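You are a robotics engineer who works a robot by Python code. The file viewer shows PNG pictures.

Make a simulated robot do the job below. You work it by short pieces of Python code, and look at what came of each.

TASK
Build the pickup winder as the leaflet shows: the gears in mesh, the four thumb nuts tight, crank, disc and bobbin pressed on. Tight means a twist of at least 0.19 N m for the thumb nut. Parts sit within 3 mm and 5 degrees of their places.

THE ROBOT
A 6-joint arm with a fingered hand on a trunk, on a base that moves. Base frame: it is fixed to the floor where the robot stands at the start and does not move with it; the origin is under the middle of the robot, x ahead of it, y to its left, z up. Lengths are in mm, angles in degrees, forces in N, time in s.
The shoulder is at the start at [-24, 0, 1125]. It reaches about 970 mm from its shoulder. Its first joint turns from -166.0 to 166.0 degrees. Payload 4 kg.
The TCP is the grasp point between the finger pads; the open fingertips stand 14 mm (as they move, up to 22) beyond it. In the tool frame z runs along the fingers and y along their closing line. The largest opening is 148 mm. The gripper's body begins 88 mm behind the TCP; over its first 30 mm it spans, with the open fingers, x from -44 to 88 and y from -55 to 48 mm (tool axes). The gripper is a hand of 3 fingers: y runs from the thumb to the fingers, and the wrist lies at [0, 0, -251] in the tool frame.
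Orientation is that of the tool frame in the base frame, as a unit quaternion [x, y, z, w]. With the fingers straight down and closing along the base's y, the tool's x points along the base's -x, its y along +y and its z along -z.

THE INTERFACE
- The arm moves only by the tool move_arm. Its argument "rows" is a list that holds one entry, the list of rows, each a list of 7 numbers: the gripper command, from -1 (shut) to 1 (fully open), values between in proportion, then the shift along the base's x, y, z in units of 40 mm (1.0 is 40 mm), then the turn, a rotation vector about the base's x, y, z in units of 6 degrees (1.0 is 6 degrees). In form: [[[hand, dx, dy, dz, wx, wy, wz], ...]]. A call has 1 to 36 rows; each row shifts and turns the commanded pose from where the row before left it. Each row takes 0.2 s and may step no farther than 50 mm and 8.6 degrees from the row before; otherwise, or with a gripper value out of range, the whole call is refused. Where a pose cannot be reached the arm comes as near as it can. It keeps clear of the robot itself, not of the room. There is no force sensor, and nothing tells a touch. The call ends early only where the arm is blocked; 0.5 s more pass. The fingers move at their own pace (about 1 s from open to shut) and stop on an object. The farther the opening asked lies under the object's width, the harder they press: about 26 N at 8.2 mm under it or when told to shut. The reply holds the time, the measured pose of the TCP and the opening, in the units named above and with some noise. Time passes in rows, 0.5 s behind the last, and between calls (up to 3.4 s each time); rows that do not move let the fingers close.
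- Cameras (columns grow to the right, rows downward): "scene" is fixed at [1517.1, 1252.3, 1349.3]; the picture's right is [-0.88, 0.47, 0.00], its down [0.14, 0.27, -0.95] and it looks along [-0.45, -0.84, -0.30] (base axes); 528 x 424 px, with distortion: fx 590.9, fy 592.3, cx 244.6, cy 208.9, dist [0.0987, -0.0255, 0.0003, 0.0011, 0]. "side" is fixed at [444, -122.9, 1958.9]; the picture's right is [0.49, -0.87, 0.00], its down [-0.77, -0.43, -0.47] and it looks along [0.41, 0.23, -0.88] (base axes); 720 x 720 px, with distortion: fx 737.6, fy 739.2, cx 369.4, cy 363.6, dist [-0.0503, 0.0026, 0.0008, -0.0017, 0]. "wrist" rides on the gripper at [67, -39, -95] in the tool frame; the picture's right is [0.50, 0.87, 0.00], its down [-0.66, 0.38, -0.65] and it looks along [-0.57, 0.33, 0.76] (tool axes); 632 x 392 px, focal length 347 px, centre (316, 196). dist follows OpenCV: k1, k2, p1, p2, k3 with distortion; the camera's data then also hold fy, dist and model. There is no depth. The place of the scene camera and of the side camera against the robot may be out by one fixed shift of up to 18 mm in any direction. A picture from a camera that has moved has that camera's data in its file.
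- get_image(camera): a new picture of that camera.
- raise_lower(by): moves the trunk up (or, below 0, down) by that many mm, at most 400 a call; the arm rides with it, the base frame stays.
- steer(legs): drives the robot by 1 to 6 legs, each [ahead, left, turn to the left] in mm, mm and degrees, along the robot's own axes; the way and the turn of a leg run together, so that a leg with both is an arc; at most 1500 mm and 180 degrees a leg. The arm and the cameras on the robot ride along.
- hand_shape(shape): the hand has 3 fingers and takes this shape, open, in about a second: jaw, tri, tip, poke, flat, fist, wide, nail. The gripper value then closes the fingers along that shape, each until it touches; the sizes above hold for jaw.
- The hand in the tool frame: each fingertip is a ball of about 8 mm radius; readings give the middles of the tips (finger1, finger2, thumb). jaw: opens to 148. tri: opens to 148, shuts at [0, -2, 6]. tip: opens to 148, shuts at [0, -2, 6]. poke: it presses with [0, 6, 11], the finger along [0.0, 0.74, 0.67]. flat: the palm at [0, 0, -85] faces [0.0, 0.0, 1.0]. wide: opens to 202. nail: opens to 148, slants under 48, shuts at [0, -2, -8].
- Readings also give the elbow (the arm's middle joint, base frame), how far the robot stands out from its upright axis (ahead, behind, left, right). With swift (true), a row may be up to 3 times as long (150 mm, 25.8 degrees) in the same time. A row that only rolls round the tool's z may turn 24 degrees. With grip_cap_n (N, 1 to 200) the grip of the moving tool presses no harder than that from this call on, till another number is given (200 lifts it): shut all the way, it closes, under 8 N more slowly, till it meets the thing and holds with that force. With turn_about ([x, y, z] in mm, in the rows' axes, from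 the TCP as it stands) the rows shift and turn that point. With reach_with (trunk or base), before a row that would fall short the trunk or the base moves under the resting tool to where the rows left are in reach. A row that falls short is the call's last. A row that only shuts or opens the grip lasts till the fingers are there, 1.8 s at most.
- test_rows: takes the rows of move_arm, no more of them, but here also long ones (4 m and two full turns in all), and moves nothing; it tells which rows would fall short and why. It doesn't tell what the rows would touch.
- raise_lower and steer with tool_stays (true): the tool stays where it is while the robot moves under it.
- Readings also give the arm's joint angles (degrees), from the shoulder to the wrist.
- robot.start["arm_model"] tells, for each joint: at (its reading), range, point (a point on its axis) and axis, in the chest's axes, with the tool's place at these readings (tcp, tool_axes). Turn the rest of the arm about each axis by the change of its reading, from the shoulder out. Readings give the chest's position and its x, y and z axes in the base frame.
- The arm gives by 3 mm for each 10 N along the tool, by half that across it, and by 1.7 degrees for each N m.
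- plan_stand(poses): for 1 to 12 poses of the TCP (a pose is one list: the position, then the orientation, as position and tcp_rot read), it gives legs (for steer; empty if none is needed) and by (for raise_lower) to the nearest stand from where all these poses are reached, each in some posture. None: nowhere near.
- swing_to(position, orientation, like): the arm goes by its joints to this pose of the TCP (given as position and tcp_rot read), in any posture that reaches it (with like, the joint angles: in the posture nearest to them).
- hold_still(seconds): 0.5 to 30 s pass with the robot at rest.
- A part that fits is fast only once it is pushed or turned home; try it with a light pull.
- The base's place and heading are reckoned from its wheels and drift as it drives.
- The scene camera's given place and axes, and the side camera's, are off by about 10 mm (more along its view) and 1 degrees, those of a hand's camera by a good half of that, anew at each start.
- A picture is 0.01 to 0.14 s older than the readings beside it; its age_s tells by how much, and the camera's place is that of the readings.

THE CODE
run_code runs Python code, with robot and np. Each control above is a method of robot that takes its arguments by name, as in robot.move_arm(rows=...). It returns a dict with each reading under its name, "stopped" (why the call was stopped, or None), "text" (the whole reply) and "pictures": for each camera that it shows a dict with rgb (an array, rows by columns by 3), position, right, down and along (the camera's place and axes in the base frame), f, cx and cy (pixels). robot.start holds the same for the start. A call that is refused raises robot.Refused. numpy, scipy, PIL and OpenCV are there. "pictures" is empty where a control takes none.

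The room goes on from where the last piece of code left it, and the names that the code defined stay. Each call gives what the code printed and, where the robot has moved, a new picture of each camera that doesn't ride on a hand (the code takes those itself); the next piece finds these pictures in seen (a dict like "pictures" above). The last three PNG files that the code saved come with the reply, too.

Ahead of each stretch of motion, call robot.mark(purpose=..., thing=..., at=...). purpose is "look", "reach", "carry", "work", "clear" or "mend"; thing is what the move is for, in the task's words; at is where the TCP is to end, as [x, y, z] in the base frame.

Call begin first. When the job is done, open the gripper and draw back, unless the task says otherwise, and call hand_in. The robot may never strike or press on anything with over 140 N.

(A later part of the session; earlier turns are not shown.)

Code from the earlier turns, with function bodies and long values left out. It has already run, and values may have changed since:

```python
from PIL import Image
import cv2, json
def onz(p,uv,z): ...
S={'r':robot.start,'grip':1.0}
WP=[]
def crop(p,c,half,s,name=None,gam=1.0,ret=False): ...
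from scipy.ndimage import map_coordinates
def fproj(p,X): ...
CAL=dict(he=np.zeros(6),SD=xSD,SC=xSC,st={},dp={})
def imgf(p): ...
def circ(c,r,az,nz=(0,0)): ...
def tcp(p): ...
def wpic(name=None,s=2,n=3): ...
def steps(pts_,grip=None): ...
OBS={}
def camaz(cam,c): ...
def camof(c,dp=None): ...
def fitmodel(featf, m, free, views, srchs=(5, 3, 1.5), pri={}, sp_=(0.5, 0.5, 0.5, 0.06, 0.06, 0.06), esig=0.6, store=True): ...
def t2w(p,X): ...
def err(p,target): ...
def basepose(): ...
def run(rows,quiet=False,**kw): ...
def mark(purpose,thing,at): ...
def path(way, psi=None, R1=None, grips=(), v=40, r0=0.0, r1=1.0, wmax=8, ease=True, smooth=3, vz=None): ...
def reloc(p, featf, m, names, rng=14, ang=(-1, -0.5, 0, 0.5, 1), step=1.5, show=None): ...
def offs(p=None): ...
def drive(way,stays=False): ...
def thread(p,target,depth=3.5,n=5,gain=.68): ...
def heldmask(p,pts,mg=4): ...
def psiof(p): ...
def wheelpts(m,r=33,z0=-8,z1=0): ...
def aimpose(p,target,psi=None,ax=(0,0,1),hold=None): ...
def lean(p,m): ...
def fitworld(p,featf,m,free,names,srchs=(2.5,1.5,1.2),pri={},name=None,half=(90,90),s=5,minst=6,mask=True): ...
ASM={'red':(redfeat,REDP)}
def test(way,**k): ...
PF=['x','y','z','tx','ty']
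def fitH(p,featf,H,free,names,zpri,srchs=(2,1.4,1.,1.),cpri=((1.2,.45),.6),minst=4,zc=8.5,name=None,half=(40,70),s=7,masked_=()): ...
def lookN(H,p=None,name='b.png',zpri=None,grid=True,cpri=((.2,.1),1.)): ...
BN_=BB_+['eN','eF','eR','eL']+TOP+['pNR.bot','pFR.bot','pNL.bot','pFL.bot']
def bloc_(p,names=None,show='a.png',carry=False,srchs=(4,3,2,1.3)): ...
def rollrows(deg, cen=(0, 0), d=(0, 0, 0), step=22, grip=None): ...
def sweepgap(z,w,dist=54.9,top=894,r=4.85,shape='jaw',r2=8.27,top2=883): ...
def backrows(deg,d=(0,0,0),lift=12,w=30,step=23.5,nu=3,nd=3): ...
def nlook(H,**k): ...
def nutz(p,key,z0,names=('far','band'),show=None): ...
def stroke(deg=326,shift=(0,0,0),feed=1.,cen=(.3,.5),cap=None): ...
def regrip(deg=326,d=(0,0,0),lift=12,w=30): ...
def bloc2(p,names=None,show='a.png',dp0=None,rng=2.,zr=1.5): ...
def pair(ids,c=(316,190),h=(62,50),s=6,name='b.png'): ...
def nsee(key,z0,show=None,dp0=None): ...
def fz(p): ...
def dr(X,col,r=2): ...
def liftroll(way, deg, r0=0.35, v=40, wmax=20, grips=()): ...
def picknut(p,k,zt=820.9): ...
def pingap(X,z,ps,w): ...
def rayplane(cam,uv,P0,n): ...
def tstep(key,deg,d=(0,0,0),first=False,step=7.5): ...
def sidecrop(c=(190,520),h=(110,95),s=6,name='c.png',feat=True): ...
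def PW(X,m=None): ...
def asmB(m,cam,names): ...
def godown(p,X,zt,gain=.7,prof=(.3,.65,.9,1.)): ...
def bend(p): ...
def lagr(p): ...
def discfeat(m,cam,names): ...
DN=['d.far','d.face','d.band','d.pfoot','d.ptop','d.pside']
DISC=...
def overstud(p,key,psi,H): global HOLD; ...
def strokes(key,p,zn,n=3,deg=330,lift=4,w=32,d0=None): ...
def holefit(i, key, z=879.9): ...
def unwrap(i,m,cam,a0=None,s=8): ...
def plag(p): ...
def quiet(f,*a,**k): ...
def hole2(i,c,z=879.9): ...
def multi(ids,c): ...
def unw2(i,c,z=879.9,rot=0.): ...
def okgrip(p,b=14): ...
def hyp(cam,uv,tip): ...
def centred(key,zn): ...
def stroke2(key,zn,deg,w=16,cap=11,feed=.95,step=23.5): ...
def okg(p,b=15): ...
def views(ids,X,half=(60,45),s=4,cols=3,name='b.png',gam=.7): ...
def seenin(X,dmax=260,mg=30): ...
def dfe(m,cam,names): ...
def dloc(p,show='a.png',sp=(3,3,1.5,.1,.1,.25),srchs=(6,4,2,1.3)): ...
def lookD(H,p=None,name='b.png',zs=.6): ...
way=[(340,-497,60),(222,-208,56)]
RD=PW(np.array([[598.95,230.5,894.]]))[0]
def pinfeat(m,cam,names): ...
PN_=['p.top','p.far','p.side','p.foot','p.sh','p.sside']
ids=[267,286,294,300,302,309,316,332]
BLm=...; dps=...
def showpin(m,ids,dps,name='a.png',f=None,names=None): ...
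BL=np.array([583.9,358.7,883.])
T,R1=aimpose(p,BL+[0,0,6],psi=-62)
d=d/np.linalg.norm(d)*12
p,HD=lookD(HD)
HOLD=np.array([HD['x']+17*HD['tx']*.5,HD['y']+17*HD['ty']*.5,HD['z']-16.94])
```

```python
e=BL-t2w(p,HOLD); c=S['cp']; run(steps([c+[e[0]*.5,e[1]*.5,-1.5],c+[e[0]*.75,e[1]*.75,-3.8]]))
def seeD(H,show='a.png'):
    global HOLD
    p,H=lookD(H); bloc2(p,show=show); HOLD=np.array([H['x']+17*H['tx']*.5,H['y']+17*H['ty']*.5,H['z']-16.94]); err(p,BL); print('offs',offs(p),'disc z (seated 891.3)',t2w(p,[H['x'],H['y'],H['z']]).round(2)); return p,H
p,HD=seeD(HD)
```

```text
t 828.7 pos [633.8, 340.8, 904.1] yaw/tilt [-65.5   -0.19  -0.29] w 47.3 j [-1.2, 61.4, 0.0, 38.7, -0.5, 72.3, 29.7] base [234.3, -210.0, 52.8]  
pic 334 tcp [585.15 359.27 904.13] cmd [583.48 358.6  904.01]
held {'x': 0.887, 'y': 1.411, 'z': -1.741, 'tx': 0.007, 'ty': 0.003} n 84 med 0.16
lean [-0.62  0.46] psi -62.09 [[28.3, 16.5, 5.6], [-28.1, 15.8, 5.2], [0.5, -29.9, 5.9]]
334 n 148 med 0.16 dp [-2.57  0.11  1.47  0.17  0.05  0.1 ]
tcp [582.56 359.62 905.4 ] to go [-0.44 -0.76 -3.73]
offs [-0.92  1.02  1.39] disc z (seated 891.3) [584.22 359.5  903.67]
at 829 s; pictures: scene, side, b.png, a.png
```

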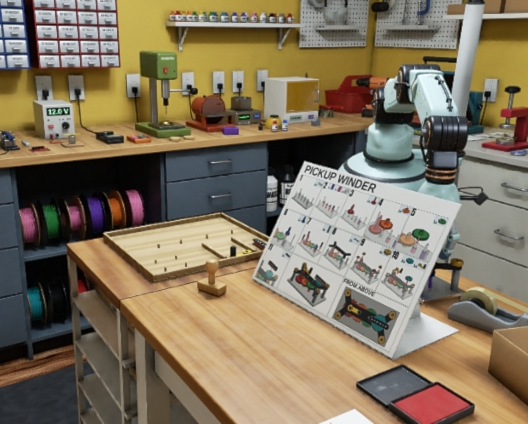

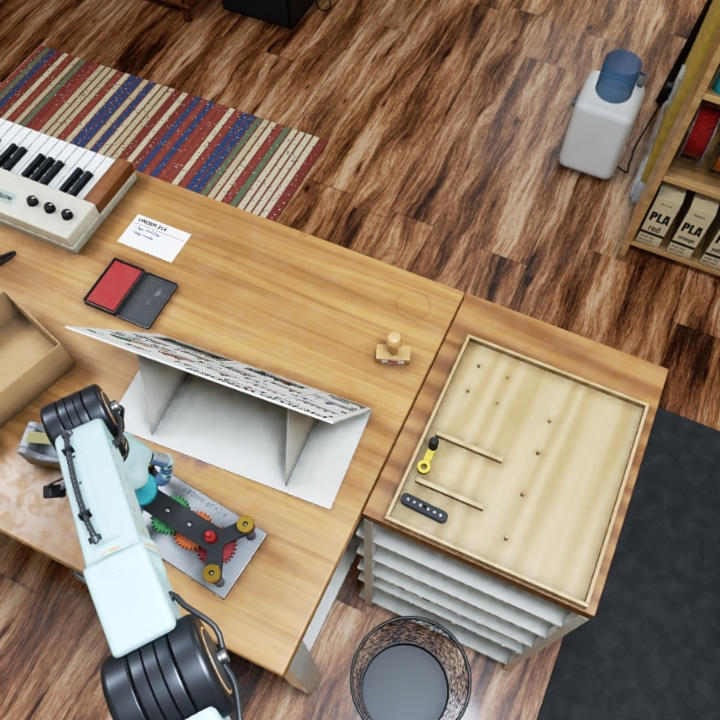

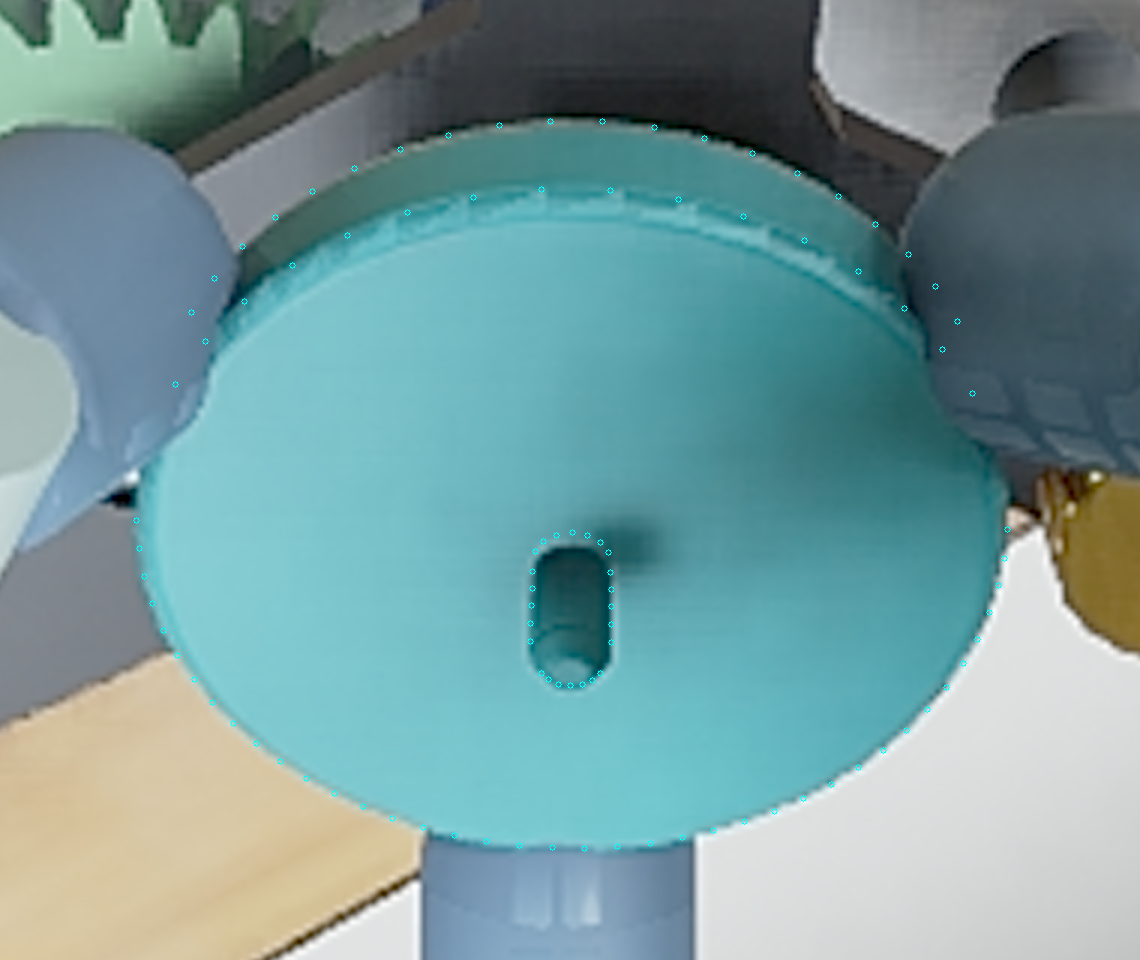

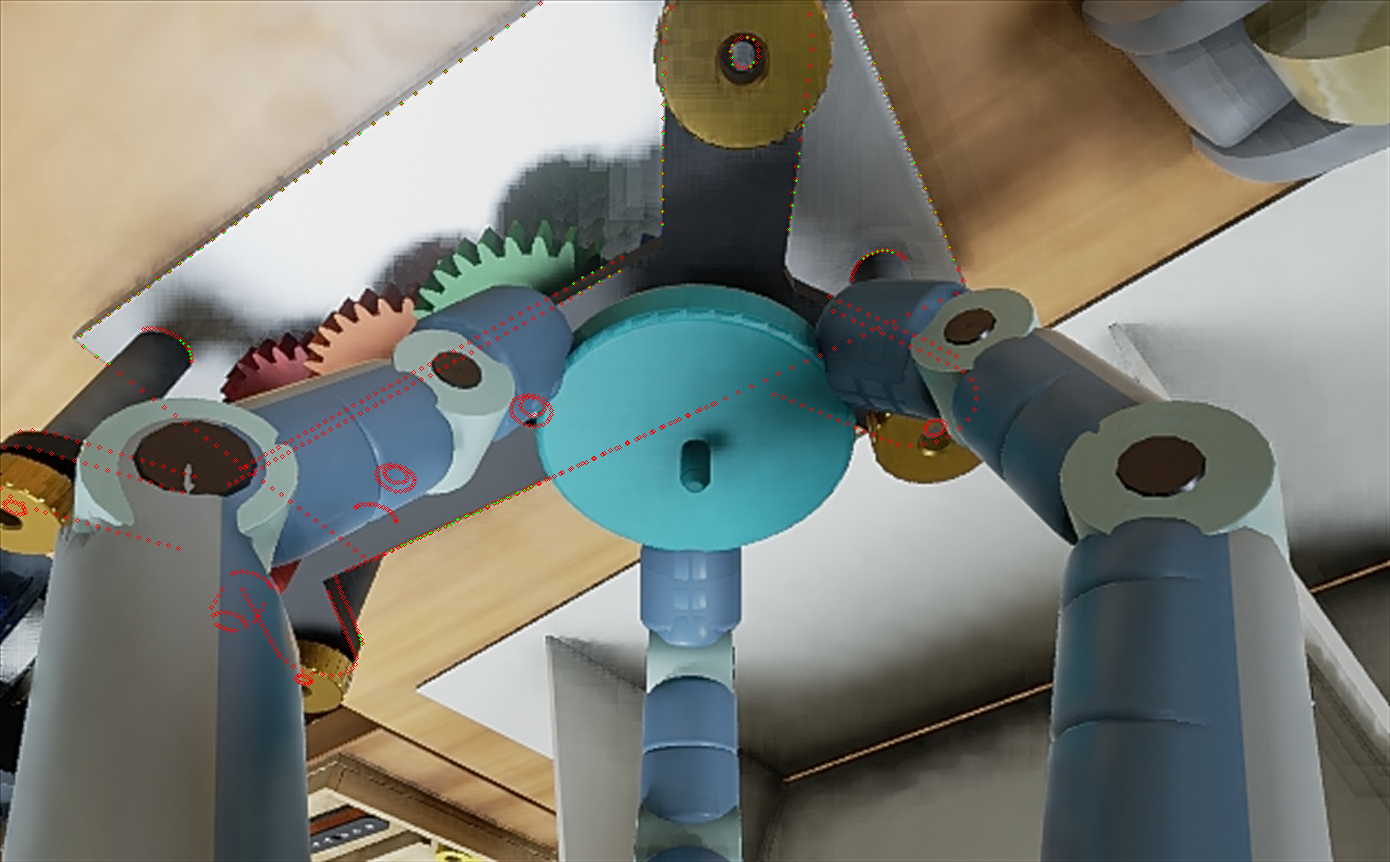

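```python
thread(p,BL,depth=6,n=6); p,HD=seeD(HD); fz(p)
```

```text
t 830.1 pos [632.8, 339.5, 893.5] yaw/tilt [-65.5   -0.19  -0.29] w 47.3 j [-1.2, 61.8, 0.0, 39.5, -0.5, 71.0, 29.7] base [234.3, -210.0, 52.8]  
pic 335 tcp [584.4  358.44 894.05] cmd [583.18 358.09 894.29]
held {'x': 0.677, 'y': 1.262, 'z': -1.423, 'tx': 0.003, 'ty': -0.0} n 82 med 0.14
lean [-0.39  0.32] psi -62.11 [[28.3, 16.5, 5.6], [-28.1, 15.8, 5.2], [0.5, -29.9, 5.9]]
335 n 124 med 0.11 dp [-2.24  0.57  1.45  0.06  0.03  0.08]
tcp [582.13 359.07 895.41] to go [ 0.23 -0.31  5.94]
offs [-1.04  0.99  1.13] disc z (seated 891.3) [583.57 359.07 894.  ]
finger az [30.2, 150.7, -89.0] R [32.8, 32.2, 29.9] lag by reading -0.11
at 830 s; pictures: scene, side, b.png, a.png
```

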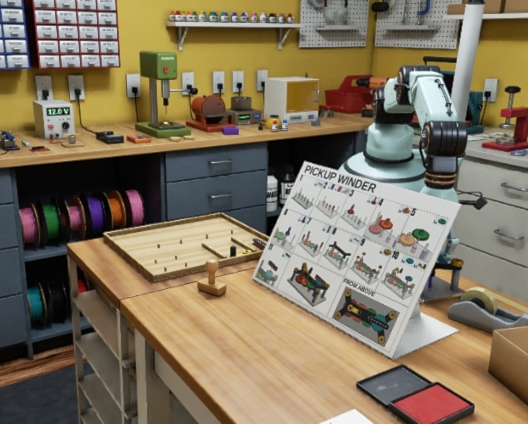

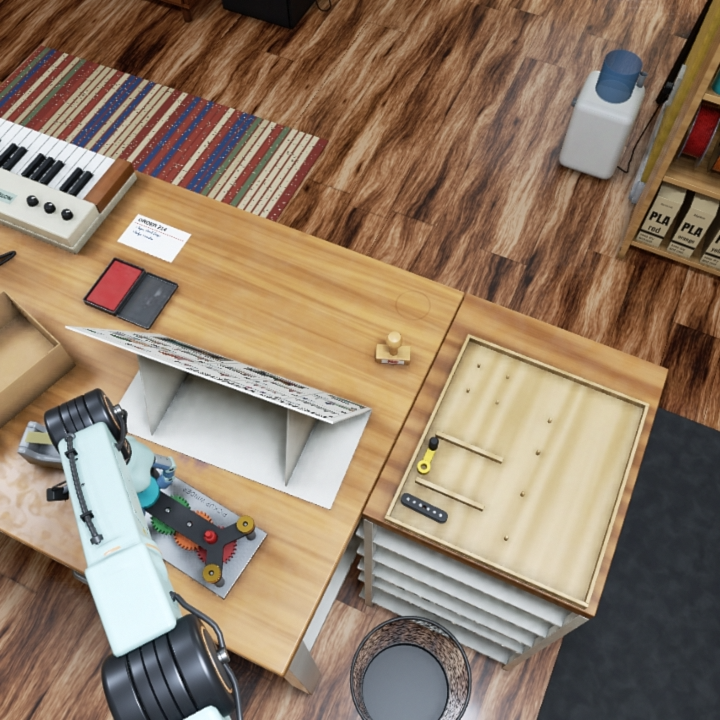

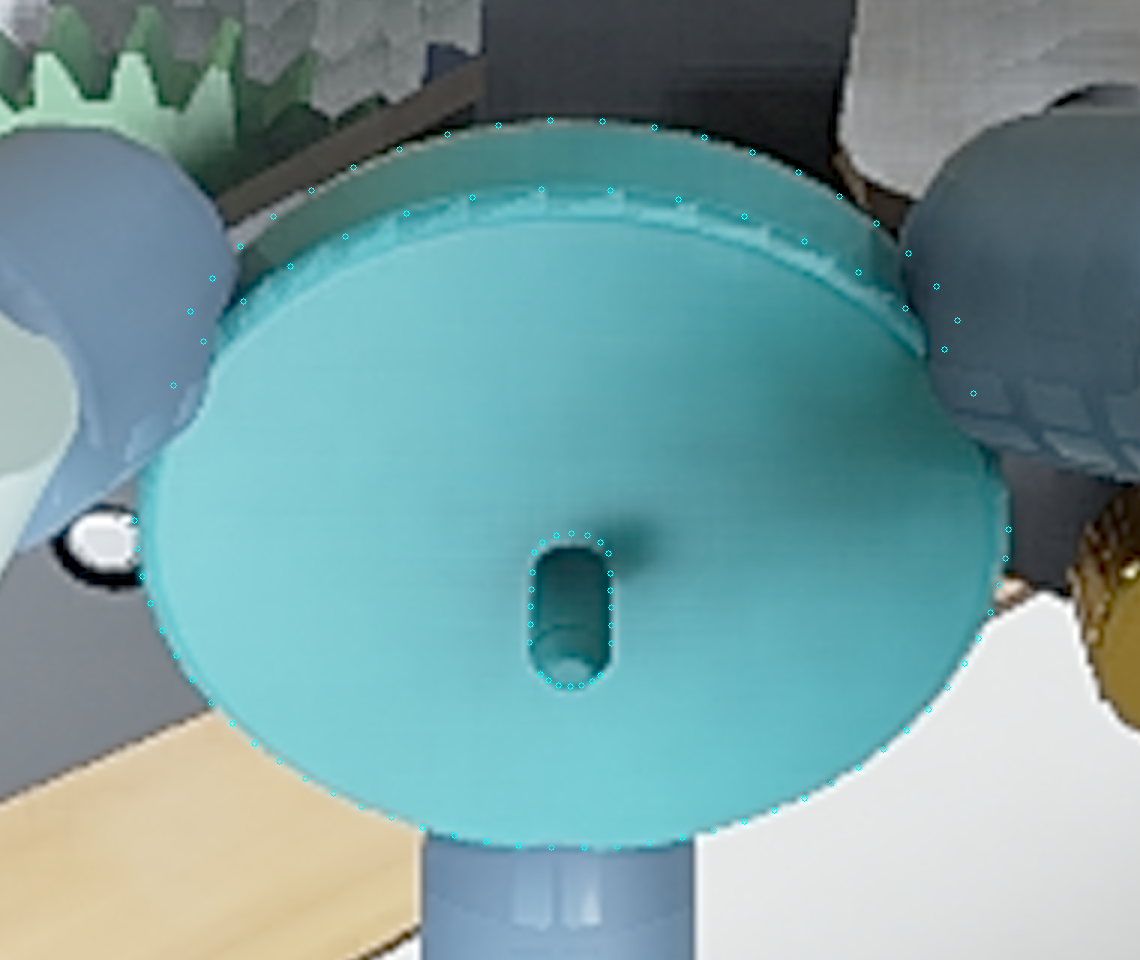

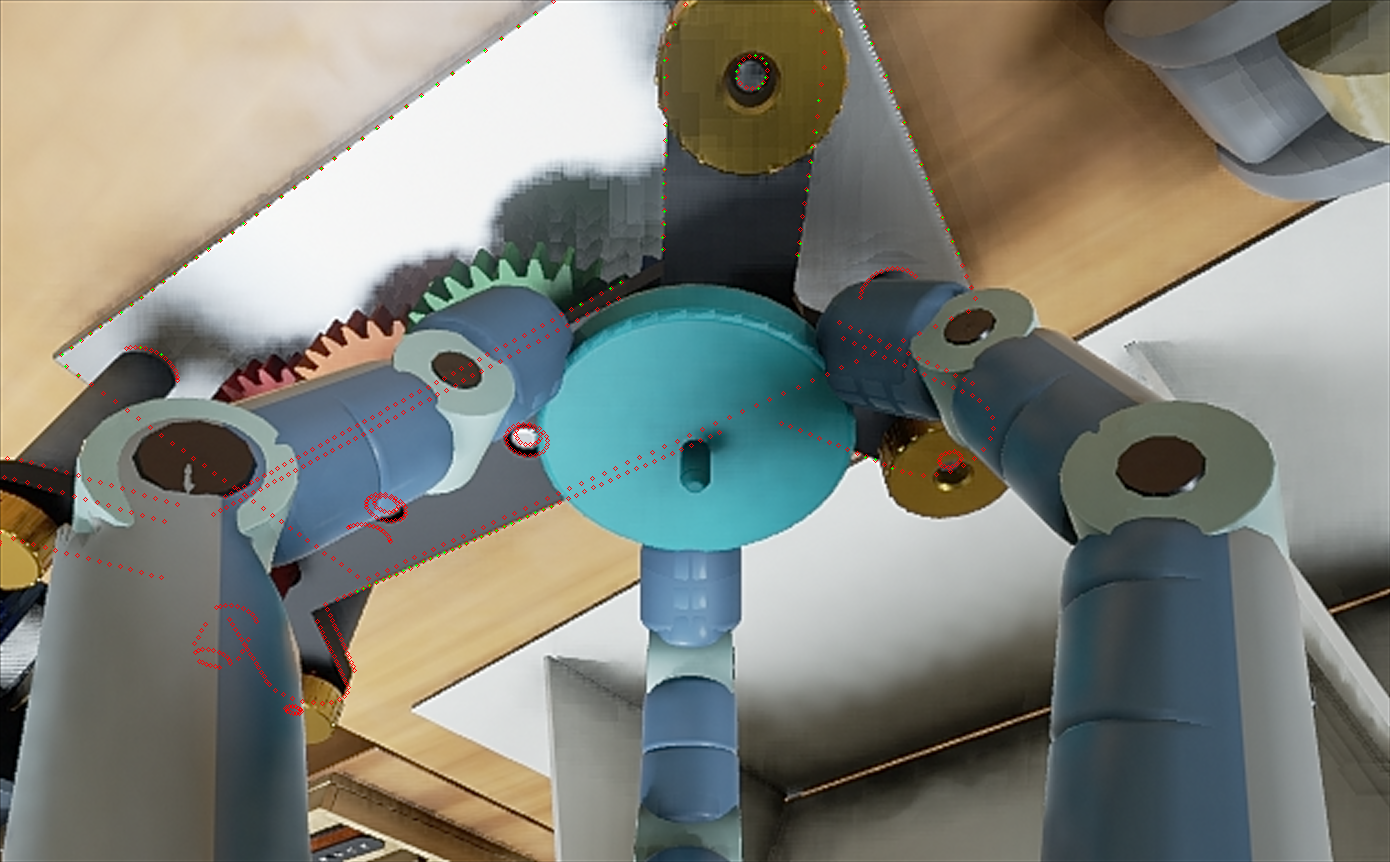

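```python
mark('work','disc',[582.2,359,892.8]); c=S['cp'].copy()
run(steps([c-[0,0,z] for z in (1.5,3,4.5,6,7.7)]),grip_cap_n=20); p,HD=seeD(HD); fz(p); print(p['r']['fingertips'])
```

```text
t 831.3 pos [633.4, 340.9, 892.2] yaw/tilt [-65.5   -0.06  -0.51] w 47.7 j [-1.2, 62.1, 0.0, 39.5, -0.5, 70.6, 29.7] base [234.3, -210.0, 52.8]  
pic 336 tcp [584.41 358.94 891.73] cmd [583.18 358.09 886.59]
held {'x': 0.891, 'y': 1.599, 'z': -0.756, 'tx': 0.006, 'ty': -0.007} n 78 med 0.14
lean [-0.3   0.48] psi -62.08 [[26.8, 15.3, 5.2], [-28.1, 15.8, 5.2], [0.4, -29.4, 5.2]]
336 n 120 med 0.12 dp [-2.68  0.52  0.88 -0.02 -0.02  0.07]
tcp [581.79 359.36 892.65] to go [ 0.16 -0.55  8.03]
offs [-1.39  1.27  6.07] disc z (seated 891.3) [583.62 359.33 891.91]
finger az [29.7, 150.7, -89.2] R [30.9, 32.2, 29.4] lag by reading -0.11
[[26.8, 15.3, 5.2], [-28.1, 15.8, 5.2], [0.4, -29.4, 5.2]]
at 831 s; pictures: scene, side, b.png, a.png
```

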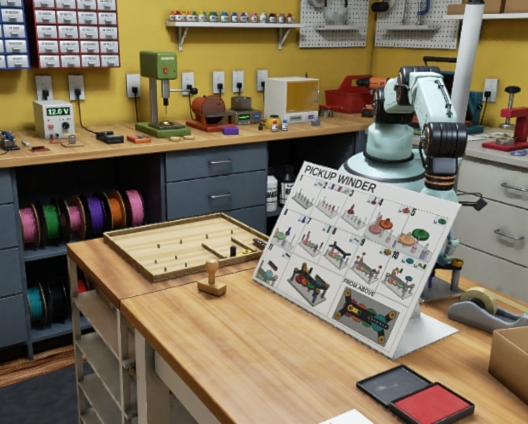

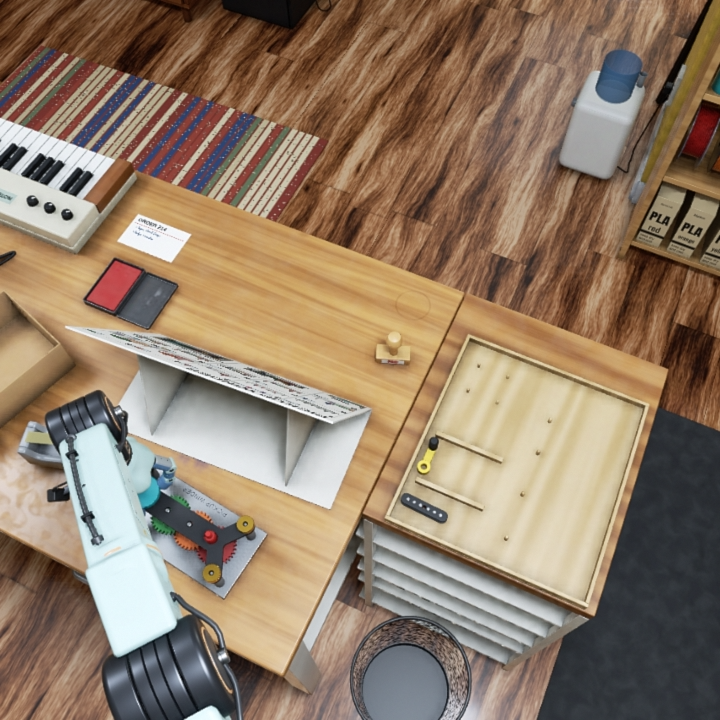

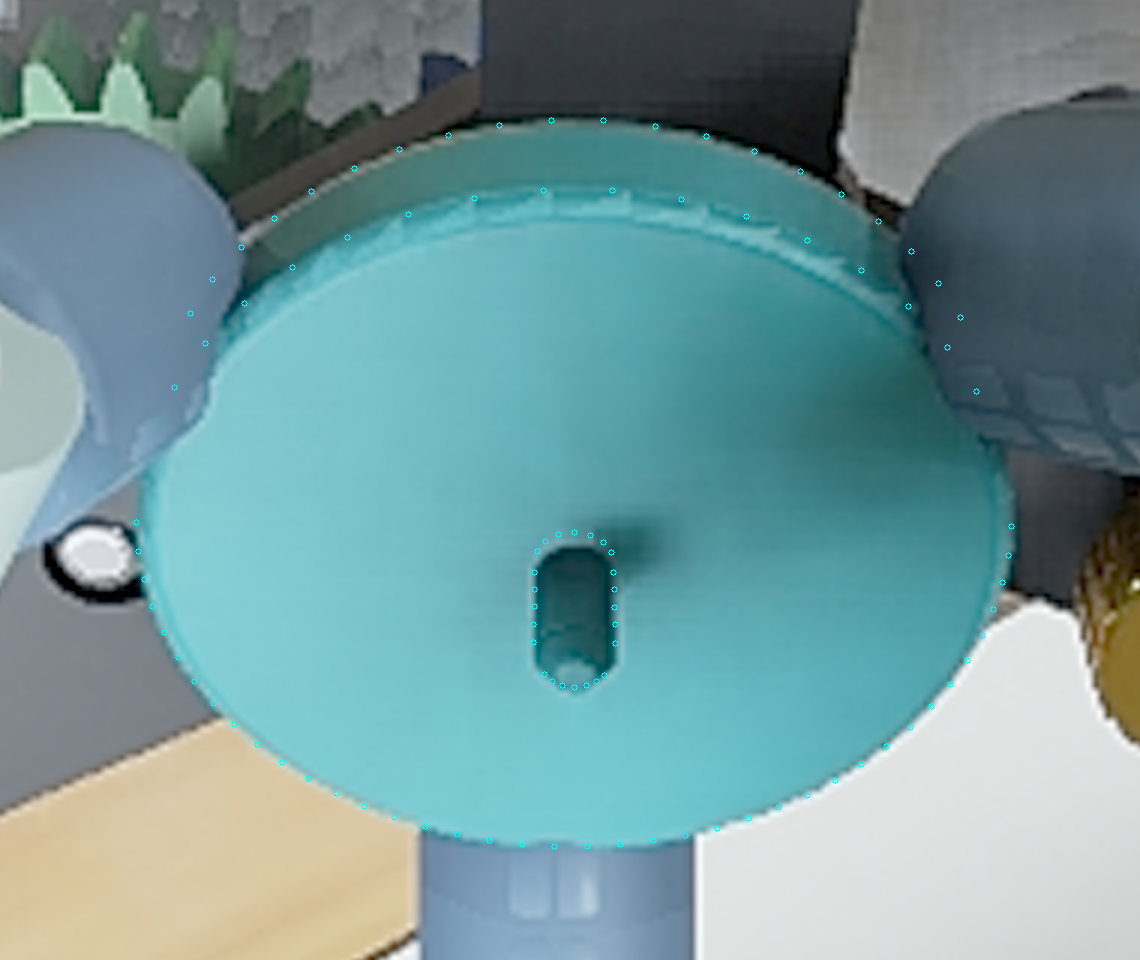

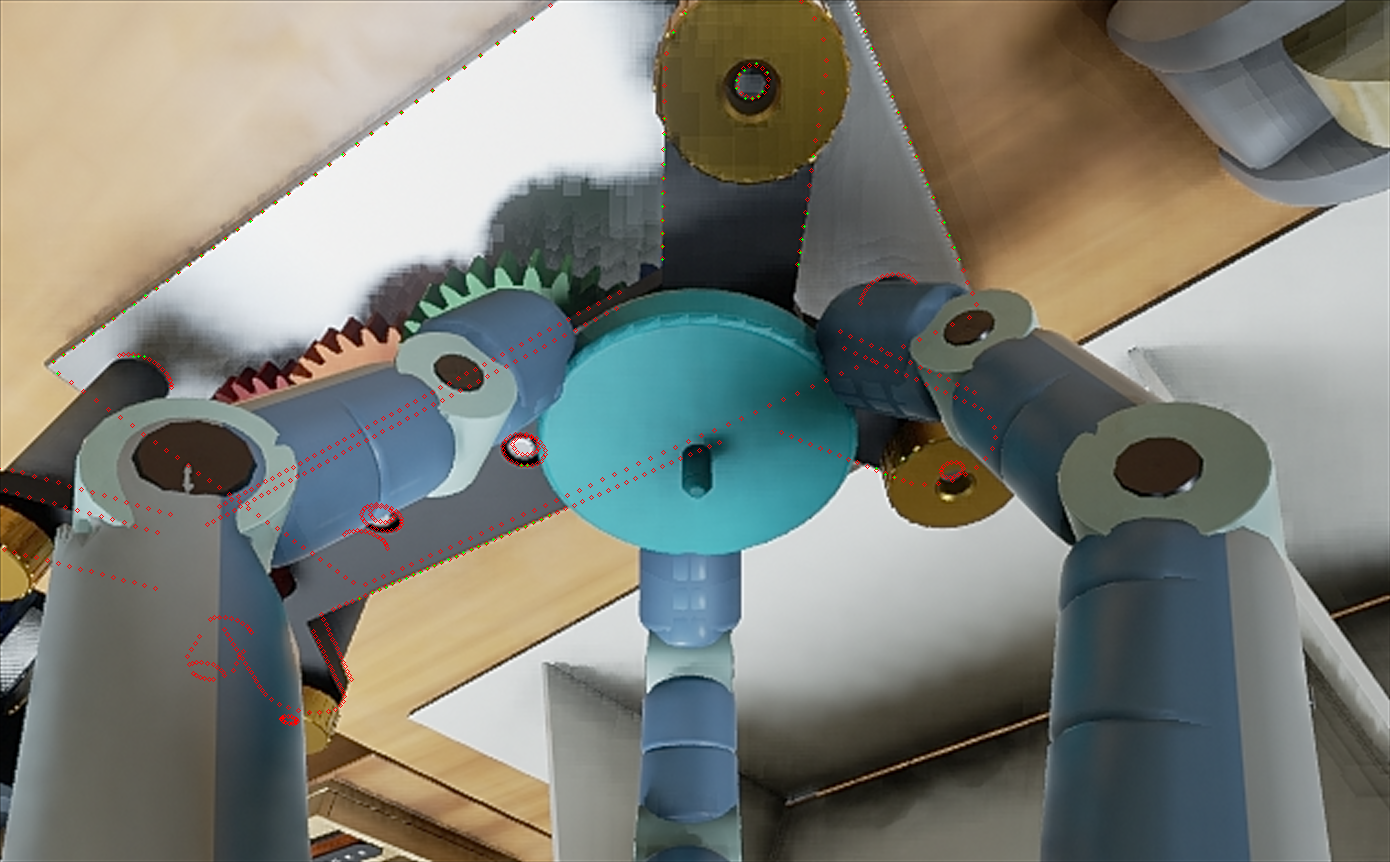

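```python
c=S['cp'].copy(); p0=p
run(steps([c-[0,0,z] for z in (2,4,6)]),grip_cap_n=200); p,HD=seeD(HD); fz(p); print(p['r']['fingertips'])
```

```text
t 832.1 pos [634.4, 340.8, 889.8] yaw/tilt [-65.5    0.01  -0.41] w 48.6 j [-1.2, 62.6, 0.0, 38.9, -0.5, 70.7, 29.7] base [234.3, -210.0, 52.8]  
pic 337 tcp [584.52 358.93 890.34] cmd [583.18 358.09 880.59]
held {'x': 1.039, 'y': 1.278, 'z': 0.325, 'tx': 0.017, 'ty': 0.002} n 80 med 0.20
lean [-0.96  0.68] psi -62.08 [[26.8, 15.3, 5.2], [-26.7, 15.7, 4.5], [-0.5, -30.6, 4.5]]
337 n 123 med 0.12 dp [-2.48  0.6   0.77  0.05 -0.01  0.06]
tcp [582.07 359.54 891.07] to go [ 0.01 -0.45  8.53]
offs [-1.11  1.45 10.48] disc z (seated 891.3) [583.68 359.22 891.41]
finger az [29.7, 149.5, -90.9] R [30.9, 31.0, 30.6] lag by reading -0.11
[[26.8, 15.3, 5.2], [-26.7, 15.7, 4.5], [-0.5, -30.6, 4.5]]
at 832 s; pictures: scene, side, b.png, a.png
```

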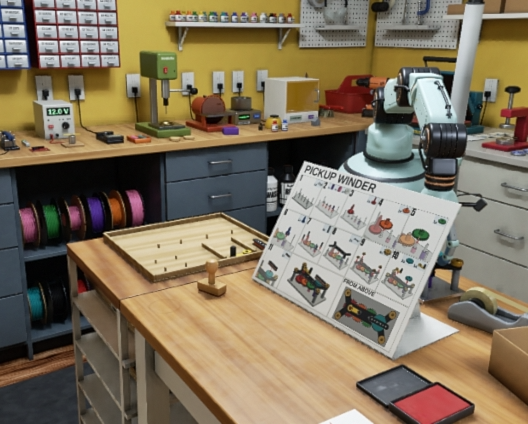

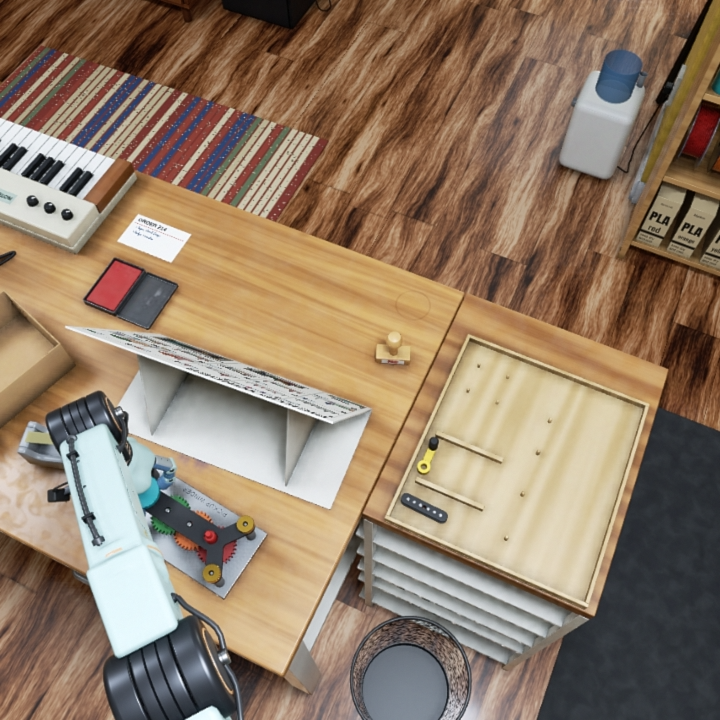

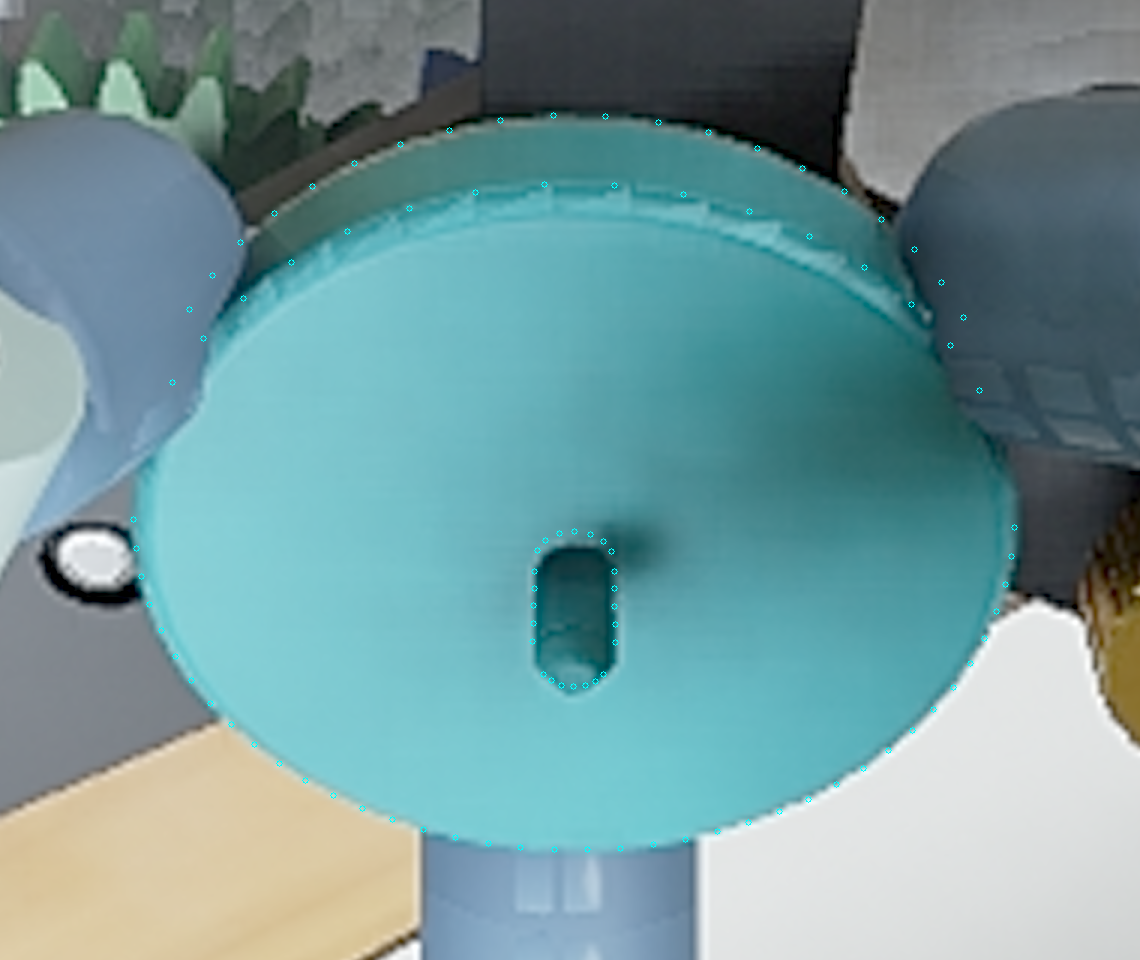

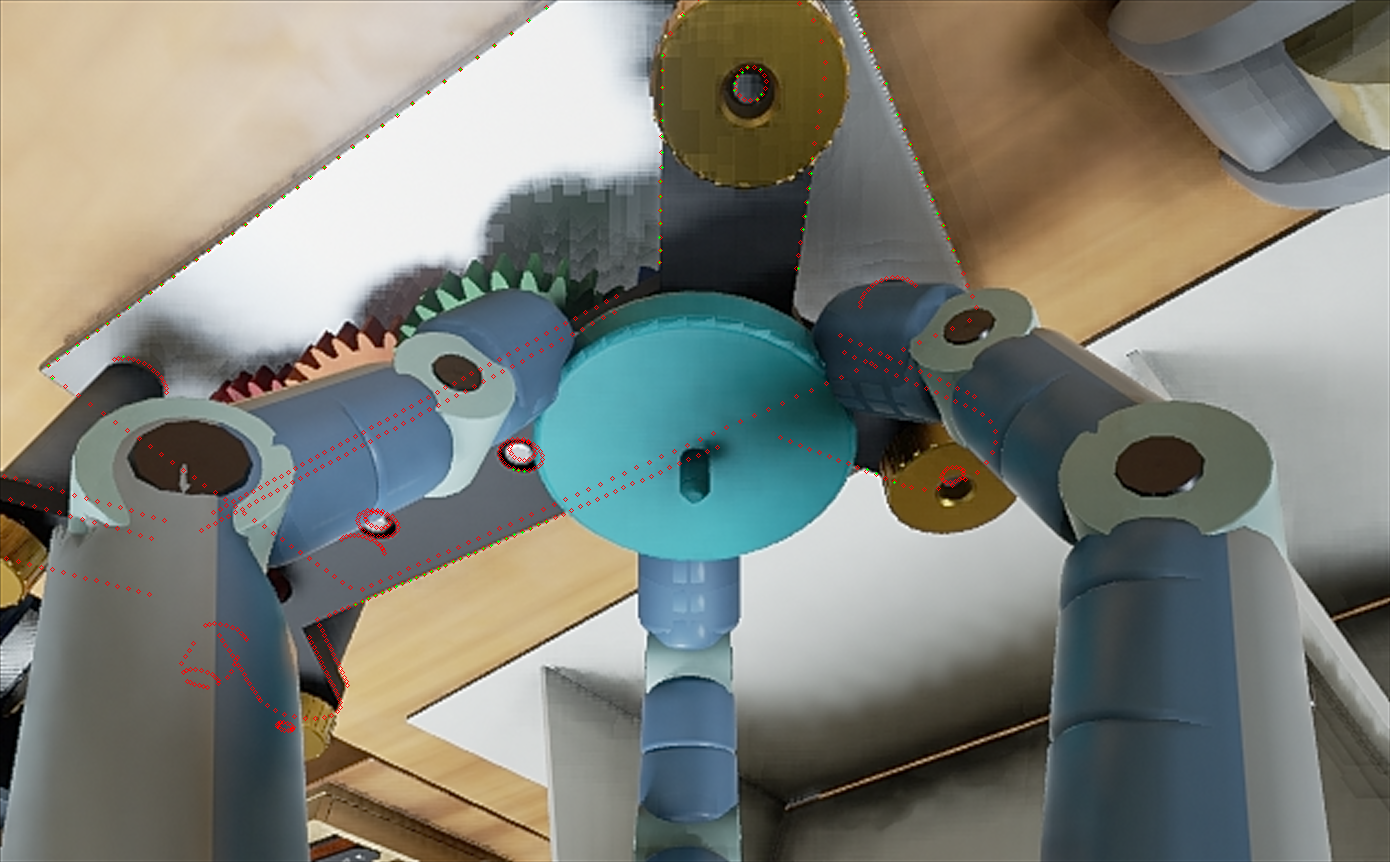

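```python
print(ASM.keys())
for k,v in ASM.items(): print(k,{a:round(float(b),2) for a,b in v[1].items() if np.isscalar(b)})
print(OBS['blP'],OBS['redP'],OBS['grP'],OBS['orP'])
```

```text
dict_keys(['red', 'or', 'gr', 'bl', 'pNR', 'pFR', 'pNL', 'pFL'])
red {'x': 598.95, 'y': 230.49, 'z': 826.89, 'N': 30.0, 'ra': 31.89, 'rf': 27.65, 'wf': 2.06, 'wa': 0.81, 'ph': 8.0, 'rs': 8.27, 'h1': 56.05, 'h2': 67.1, 'rp': 4.82, 'ch': 1.07}
or {'N': 30.0, 'ra': 31.9, 'rf': 27.65, 'wf': 2.06, 'wa': 0.81, 'rs': 8.33, 'ri': 4.18, 'x': 595.58, 'y': 273.0, 'z': 836.86, 'ph': 5.38, 'h1': 23.02, 'pin': 23.0}
gr {'N': 30.0, 'ra': 31.9, 'rf': 27.65, 'wf': 2.06, 'wa': 0.81, 'rs': 8.27, 'ri': 4.19, 'x': 591.97, 'y': 314.71, 'z': 846.87, 'ph': 16.41, 'h1': 13.16, 'pin': 17.7}
bl {'x': 588.71, 'y': 356.9, 'z': 848.95, 'N': 12.0, 'ra': 14.0, 'rf': 9.71, 'wf': 1.57, 'wa': 0.97, 'ph': 5.41, 'rs': 7.33, 'h1': 25.17, 'h2': 33.89, 'rp': 4.44, 'ch': 1.16, 'H': 9.74, 'ch2': 0.75, 'ph0': 19.07, 'tx': 0.0, 'ty': 0.0}
pNR {'x': 558.78, 'y': 193.43, 'z': 860.5, 'r': 7.9, 'ri': 3.38, 'H': 49.68, 'ba': 70.0, 'sl': 46.0, 'tx': 0.0, 'ty': 0.0}
pFR {'x': 644.11, 'y': 199.71, 'z': 860.5, 'r': 7.9, 'ri': 3.38, 'H': 49.68, 'ba': 70.0, 'sl': 46.0, 'tx': 0.0, 'ty': 0.0}
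pNL {'x': 543.12, 'y': 388.23, 'z': 860.5, 'r': 7.9, 'ri': 3.38, 'H': 49.68, 'ba': 70.0, 'sl': 46.0, 'tx': 0.0, 'ty': 0.0}
pFL {'x': 628.81, 'y': 394.68, 'z': 860.5, 'r': 7.9, 'ri': 3.38, 'H': 49.68, 'ba': 70.0, 'sl': 46.0, 'tx': 0.0, 'ty': 0.0}
[(array([588.65, 357.  ]), array([588.65, 357.  ]), 14, 848.5, 848.5), (array([588.65, 357.  ]), array([588.65, 357.  ]), 7.3, 873.7, 873.7), (array([588.65, 357.  ]), array([588.65, 357.  ]), 4.5, 882.4, 882.4)] [(array([598.78, 230.85]), array([598.78, 230.85]), 31.9, 826.2, 826.2), (array([598.78, 230.85]), array([598.78, 230.85]), 8.3, 882.2, 882.2), (array([598.78, 230.85]), array([598.78, 230.85]), 4.9, 893.3, 893.3)] [(array([591.8 , 314.83]), array([591.8 , 314.83]), 32, 846.2, 846.2), (array([591.8 , 314.83]), array([591.8 , 314.83]), 8.3, 859.3, 859.3)] [(array([595.39, 272.72]), array([595.39, 272.72]), 31.9, 836, 836), (array([595.39, 272.72]), array([595.39, 272.72]), 8.3, 859, 859)]
at 832 s; pictures: none, as the robot has not moved
```

```python
c=S['cp'].copy()
run(steps([c-[0,0,z] for z in (2,3.8)])); p,HD=seeD(HD); fz(p); print(p['r']['fingertips'])
def dz_world(i,m0=None,show=None):
    m=dict(DISC,x=BL[0],y=BL[1],z=891.4 if m0 is None else m0,tx=0.,ty=0.)
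    m=quiet(fitworld,WP[i],discfeat,m,['x','y','z'],['d.far','d.band','d.pside','d.ptop'],srchs=(3,2,1.3),pri=dict(x=.1,y=.1,z=5),minst=4,mask=False,name=show); return round(m['z'],2)
print([(i,dz_world(i,z)) for i,z in ((335,894),(336,891.9),(337,891.4),(p['id'],891.3))])
```

```text
t 832.7 pos [633.1, 340.2, 890.0] yaw/tilt [-65.41   0.2   -0.54] w 49.0 j [-1.2, 62.5, 0.0, 39.3, -0.5, 70.2, 29.7] base [234.3, -210.0, 52.8]  
pic 338 tcp [584.04 358.58 889.92] cmd [583.18 358.09 876.79]
held {'x': 0.962, 'y': 1.154, 'z': 0.966, 'tx': 0.015, 'ty': 0.005} n 81 med 0.20
lean [-1.21  0.4 ] psi -62.07 [[26.6, 16.2, 3.7], [-26.6, 14.1, 3.7], [-0.5, -30.6, 4.5]]
338 n 125 med 0.11 dp [-2.38  0.84  0.69  0.08 -0.03  0.03]
tcp [581.68 359.45 890.58] to go [ 0.49 -0.44  8.38]
offs [-1.49  1.36 13.8 ] disc z (seated 891.3) [583.14 359.14 891.56]
finger az [31.3, 152.1, -90.9] R [31.1, 30.1, 30.6] lag by reading -0.02
[[26.6, 16.2, 3.7], [-26.6, 14.1, 3.7], [-0.5, -30.6, 4.5]]
[(335, np.float64(893.86)), (336, np.float64(891.76)), (337, np.float64(891.54)), (338, np.float64(891.44))]
at 833 s; pictures: scene, side, b.png, a.png
```

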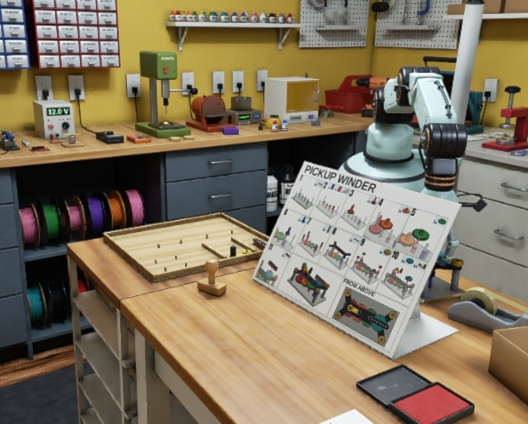

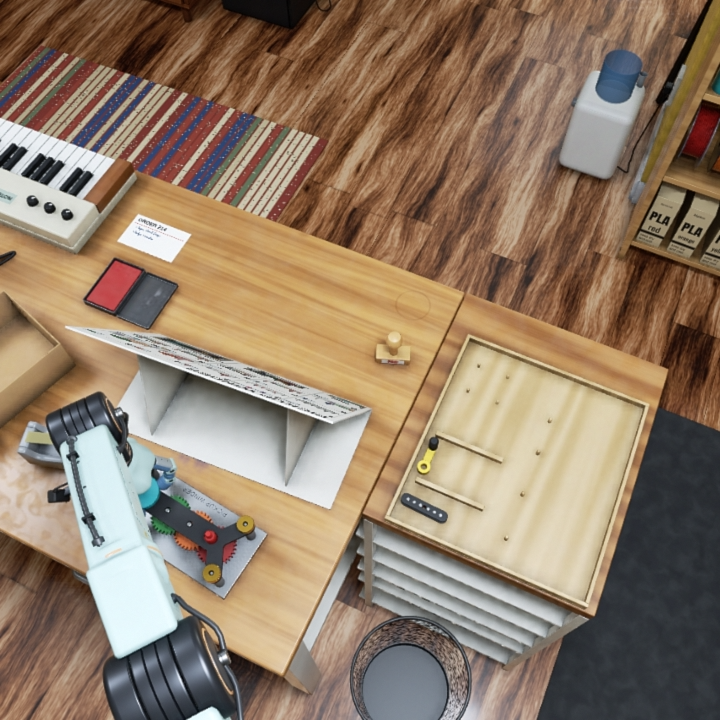

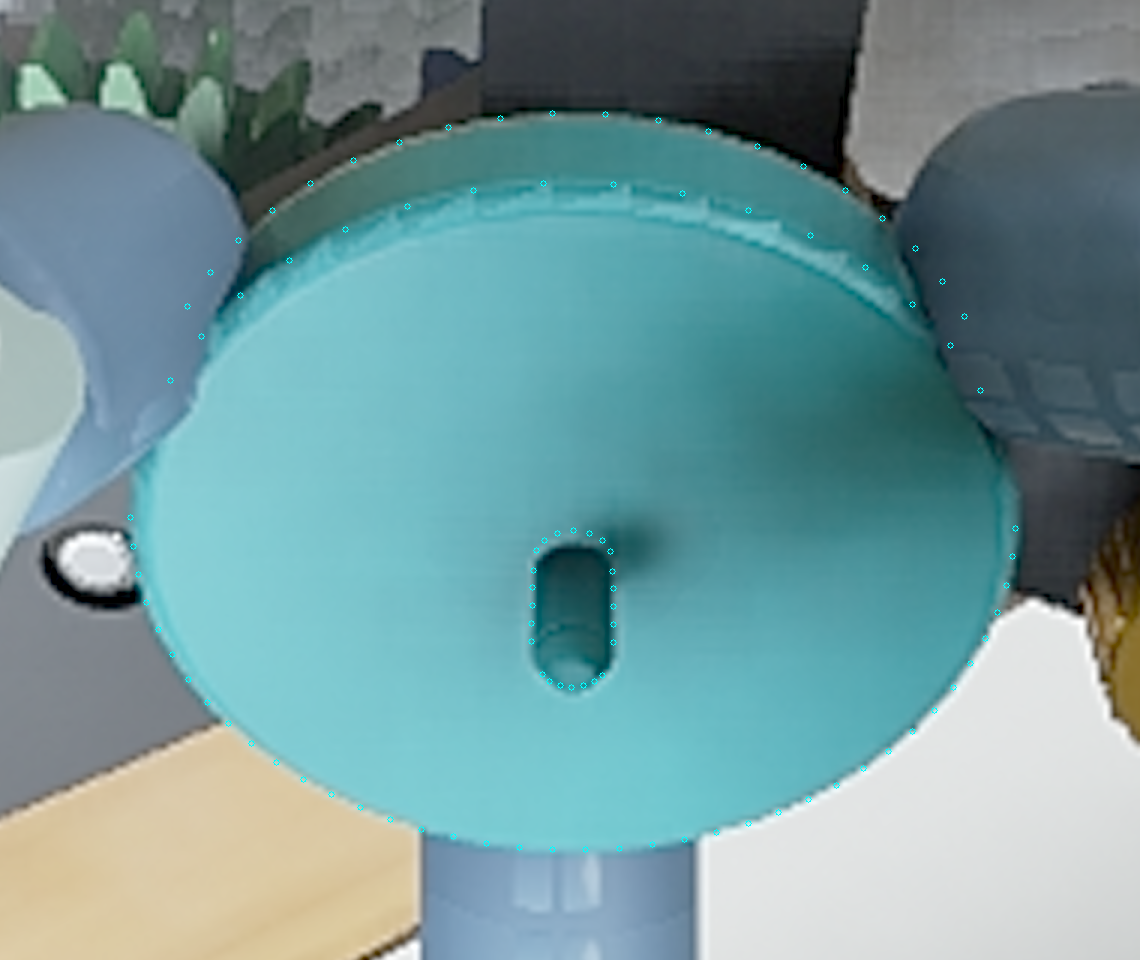

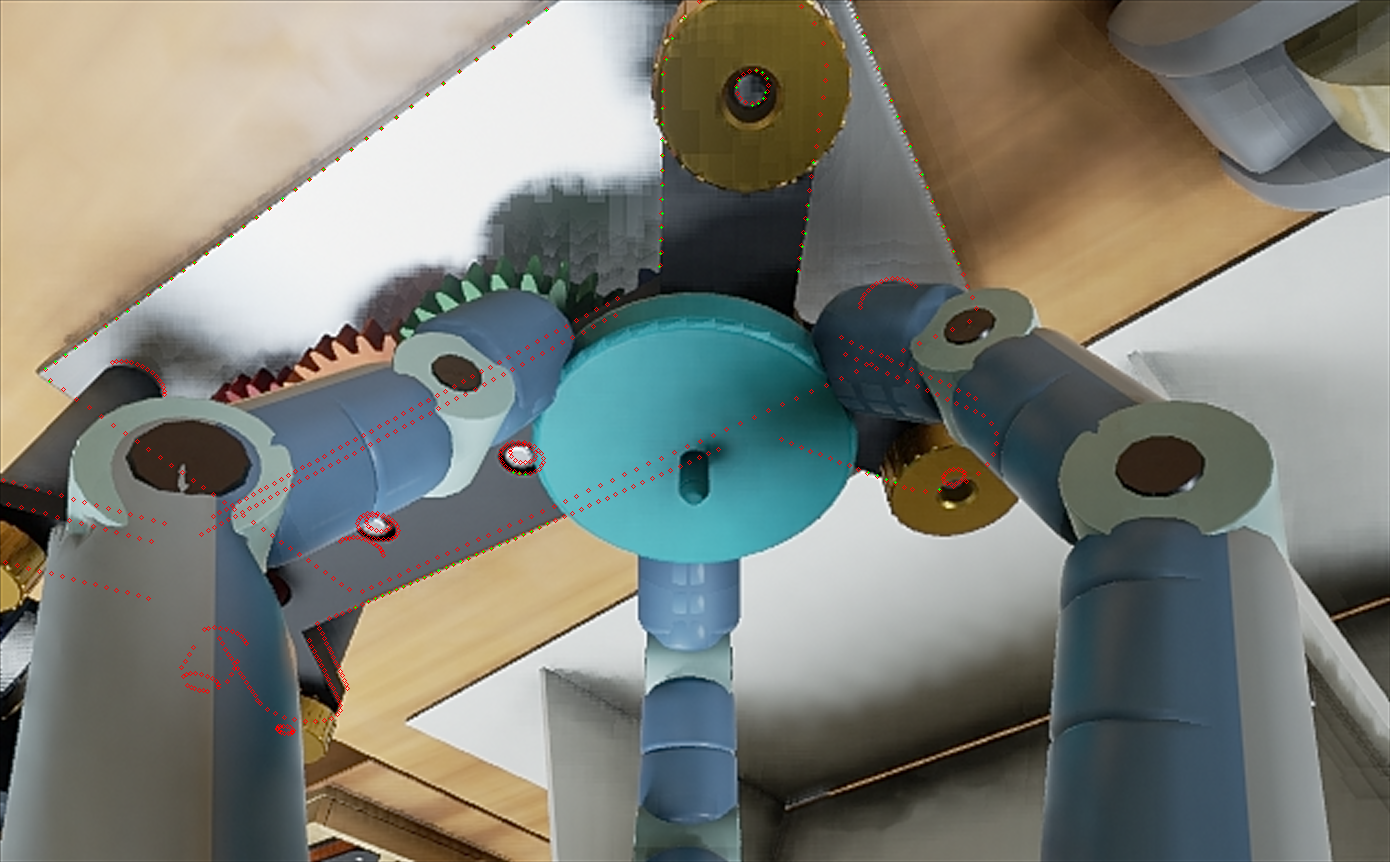

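```python
c=S['cp'].copy(); i0=p['id']
run(steps([[c[0],c[1],z] for z in (882,887,891,893,894.6)]),grip_cap_n=14); p,HD=seeD(HD); print(dz_world(p['id'],894))
def rect(i,X,half=16,s=20,z=None,gam=.5):
    cam=camof(i); g=np.arange(-half,half,1/s*1.0); u,v=np.meshgrid(g,g); a=np.radians(camaz(cam,np.array(X,float))[0]); ex=np.array([-np.sin(a),np.cos(a),0]); ey=-np.array([np.cos(a),np.sin(a),0])
    P=np.array(X,float)+u.reshape(-1,1)*-ex+v.reshape(-1,1)*ey; q=fproj(cam,P); imgf(WP[i])
    im=np.stack([map_coordinates(WP[i]['f32'][...,k],[q[:,1],q[:,0]],order=3) for k in range(3)],-1).reshape(len(g),len(g),3); return (255*(np.clip(im,0,255)/255)**gam).astype(np.uint8)
Xb=onz(camof(i0),(650/2.2,275/2.2),845); print(Xb)
Image.fromarray(np.hstack([rect(i,Xb) for i in (335,i0,p['id'])])).save('c.png')
```

```text
t 834.0 pos [633.9, 339.7, 894.3] yaw/tilt [-65.5   -0.19  -0.29] w 47.9 j [-1.2, 61.7, 0.0, 39.7, -0.5, 70.9, 29.7] base [234.3, -210.0, 52.8]  
pic 339 tcp [583.62 358.96 894.57] cmd [583.18 358.09 894.6 ]
held {'x': 0.119, 'y': 0.772, 'z': 0.179, 'tx': -0.016, 'ty': 0.017} n 79 med 0.26
lean [-0.72 -1.11] psi -62.09 [[26.8, 15.9, 5.2], [-28.4, 15.4, 5.4], [-1.2, -30.2, 5.9]]
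339 n 120 med 0.13 dp [-2.21 -0.12  1.03  0.09 -0.02  0.07]
tcp [581.5  358.94 895.55] to go [ 1.51 -0.67  4.21]
offs [-1.67  0.85  0.95] disc z (seated 891.3) [582.24 359.2  895.73]
894.22
[571.85 355.77 845.  ]
at 834 s; pictures: scene, side, b.png, a.png, c.png
```

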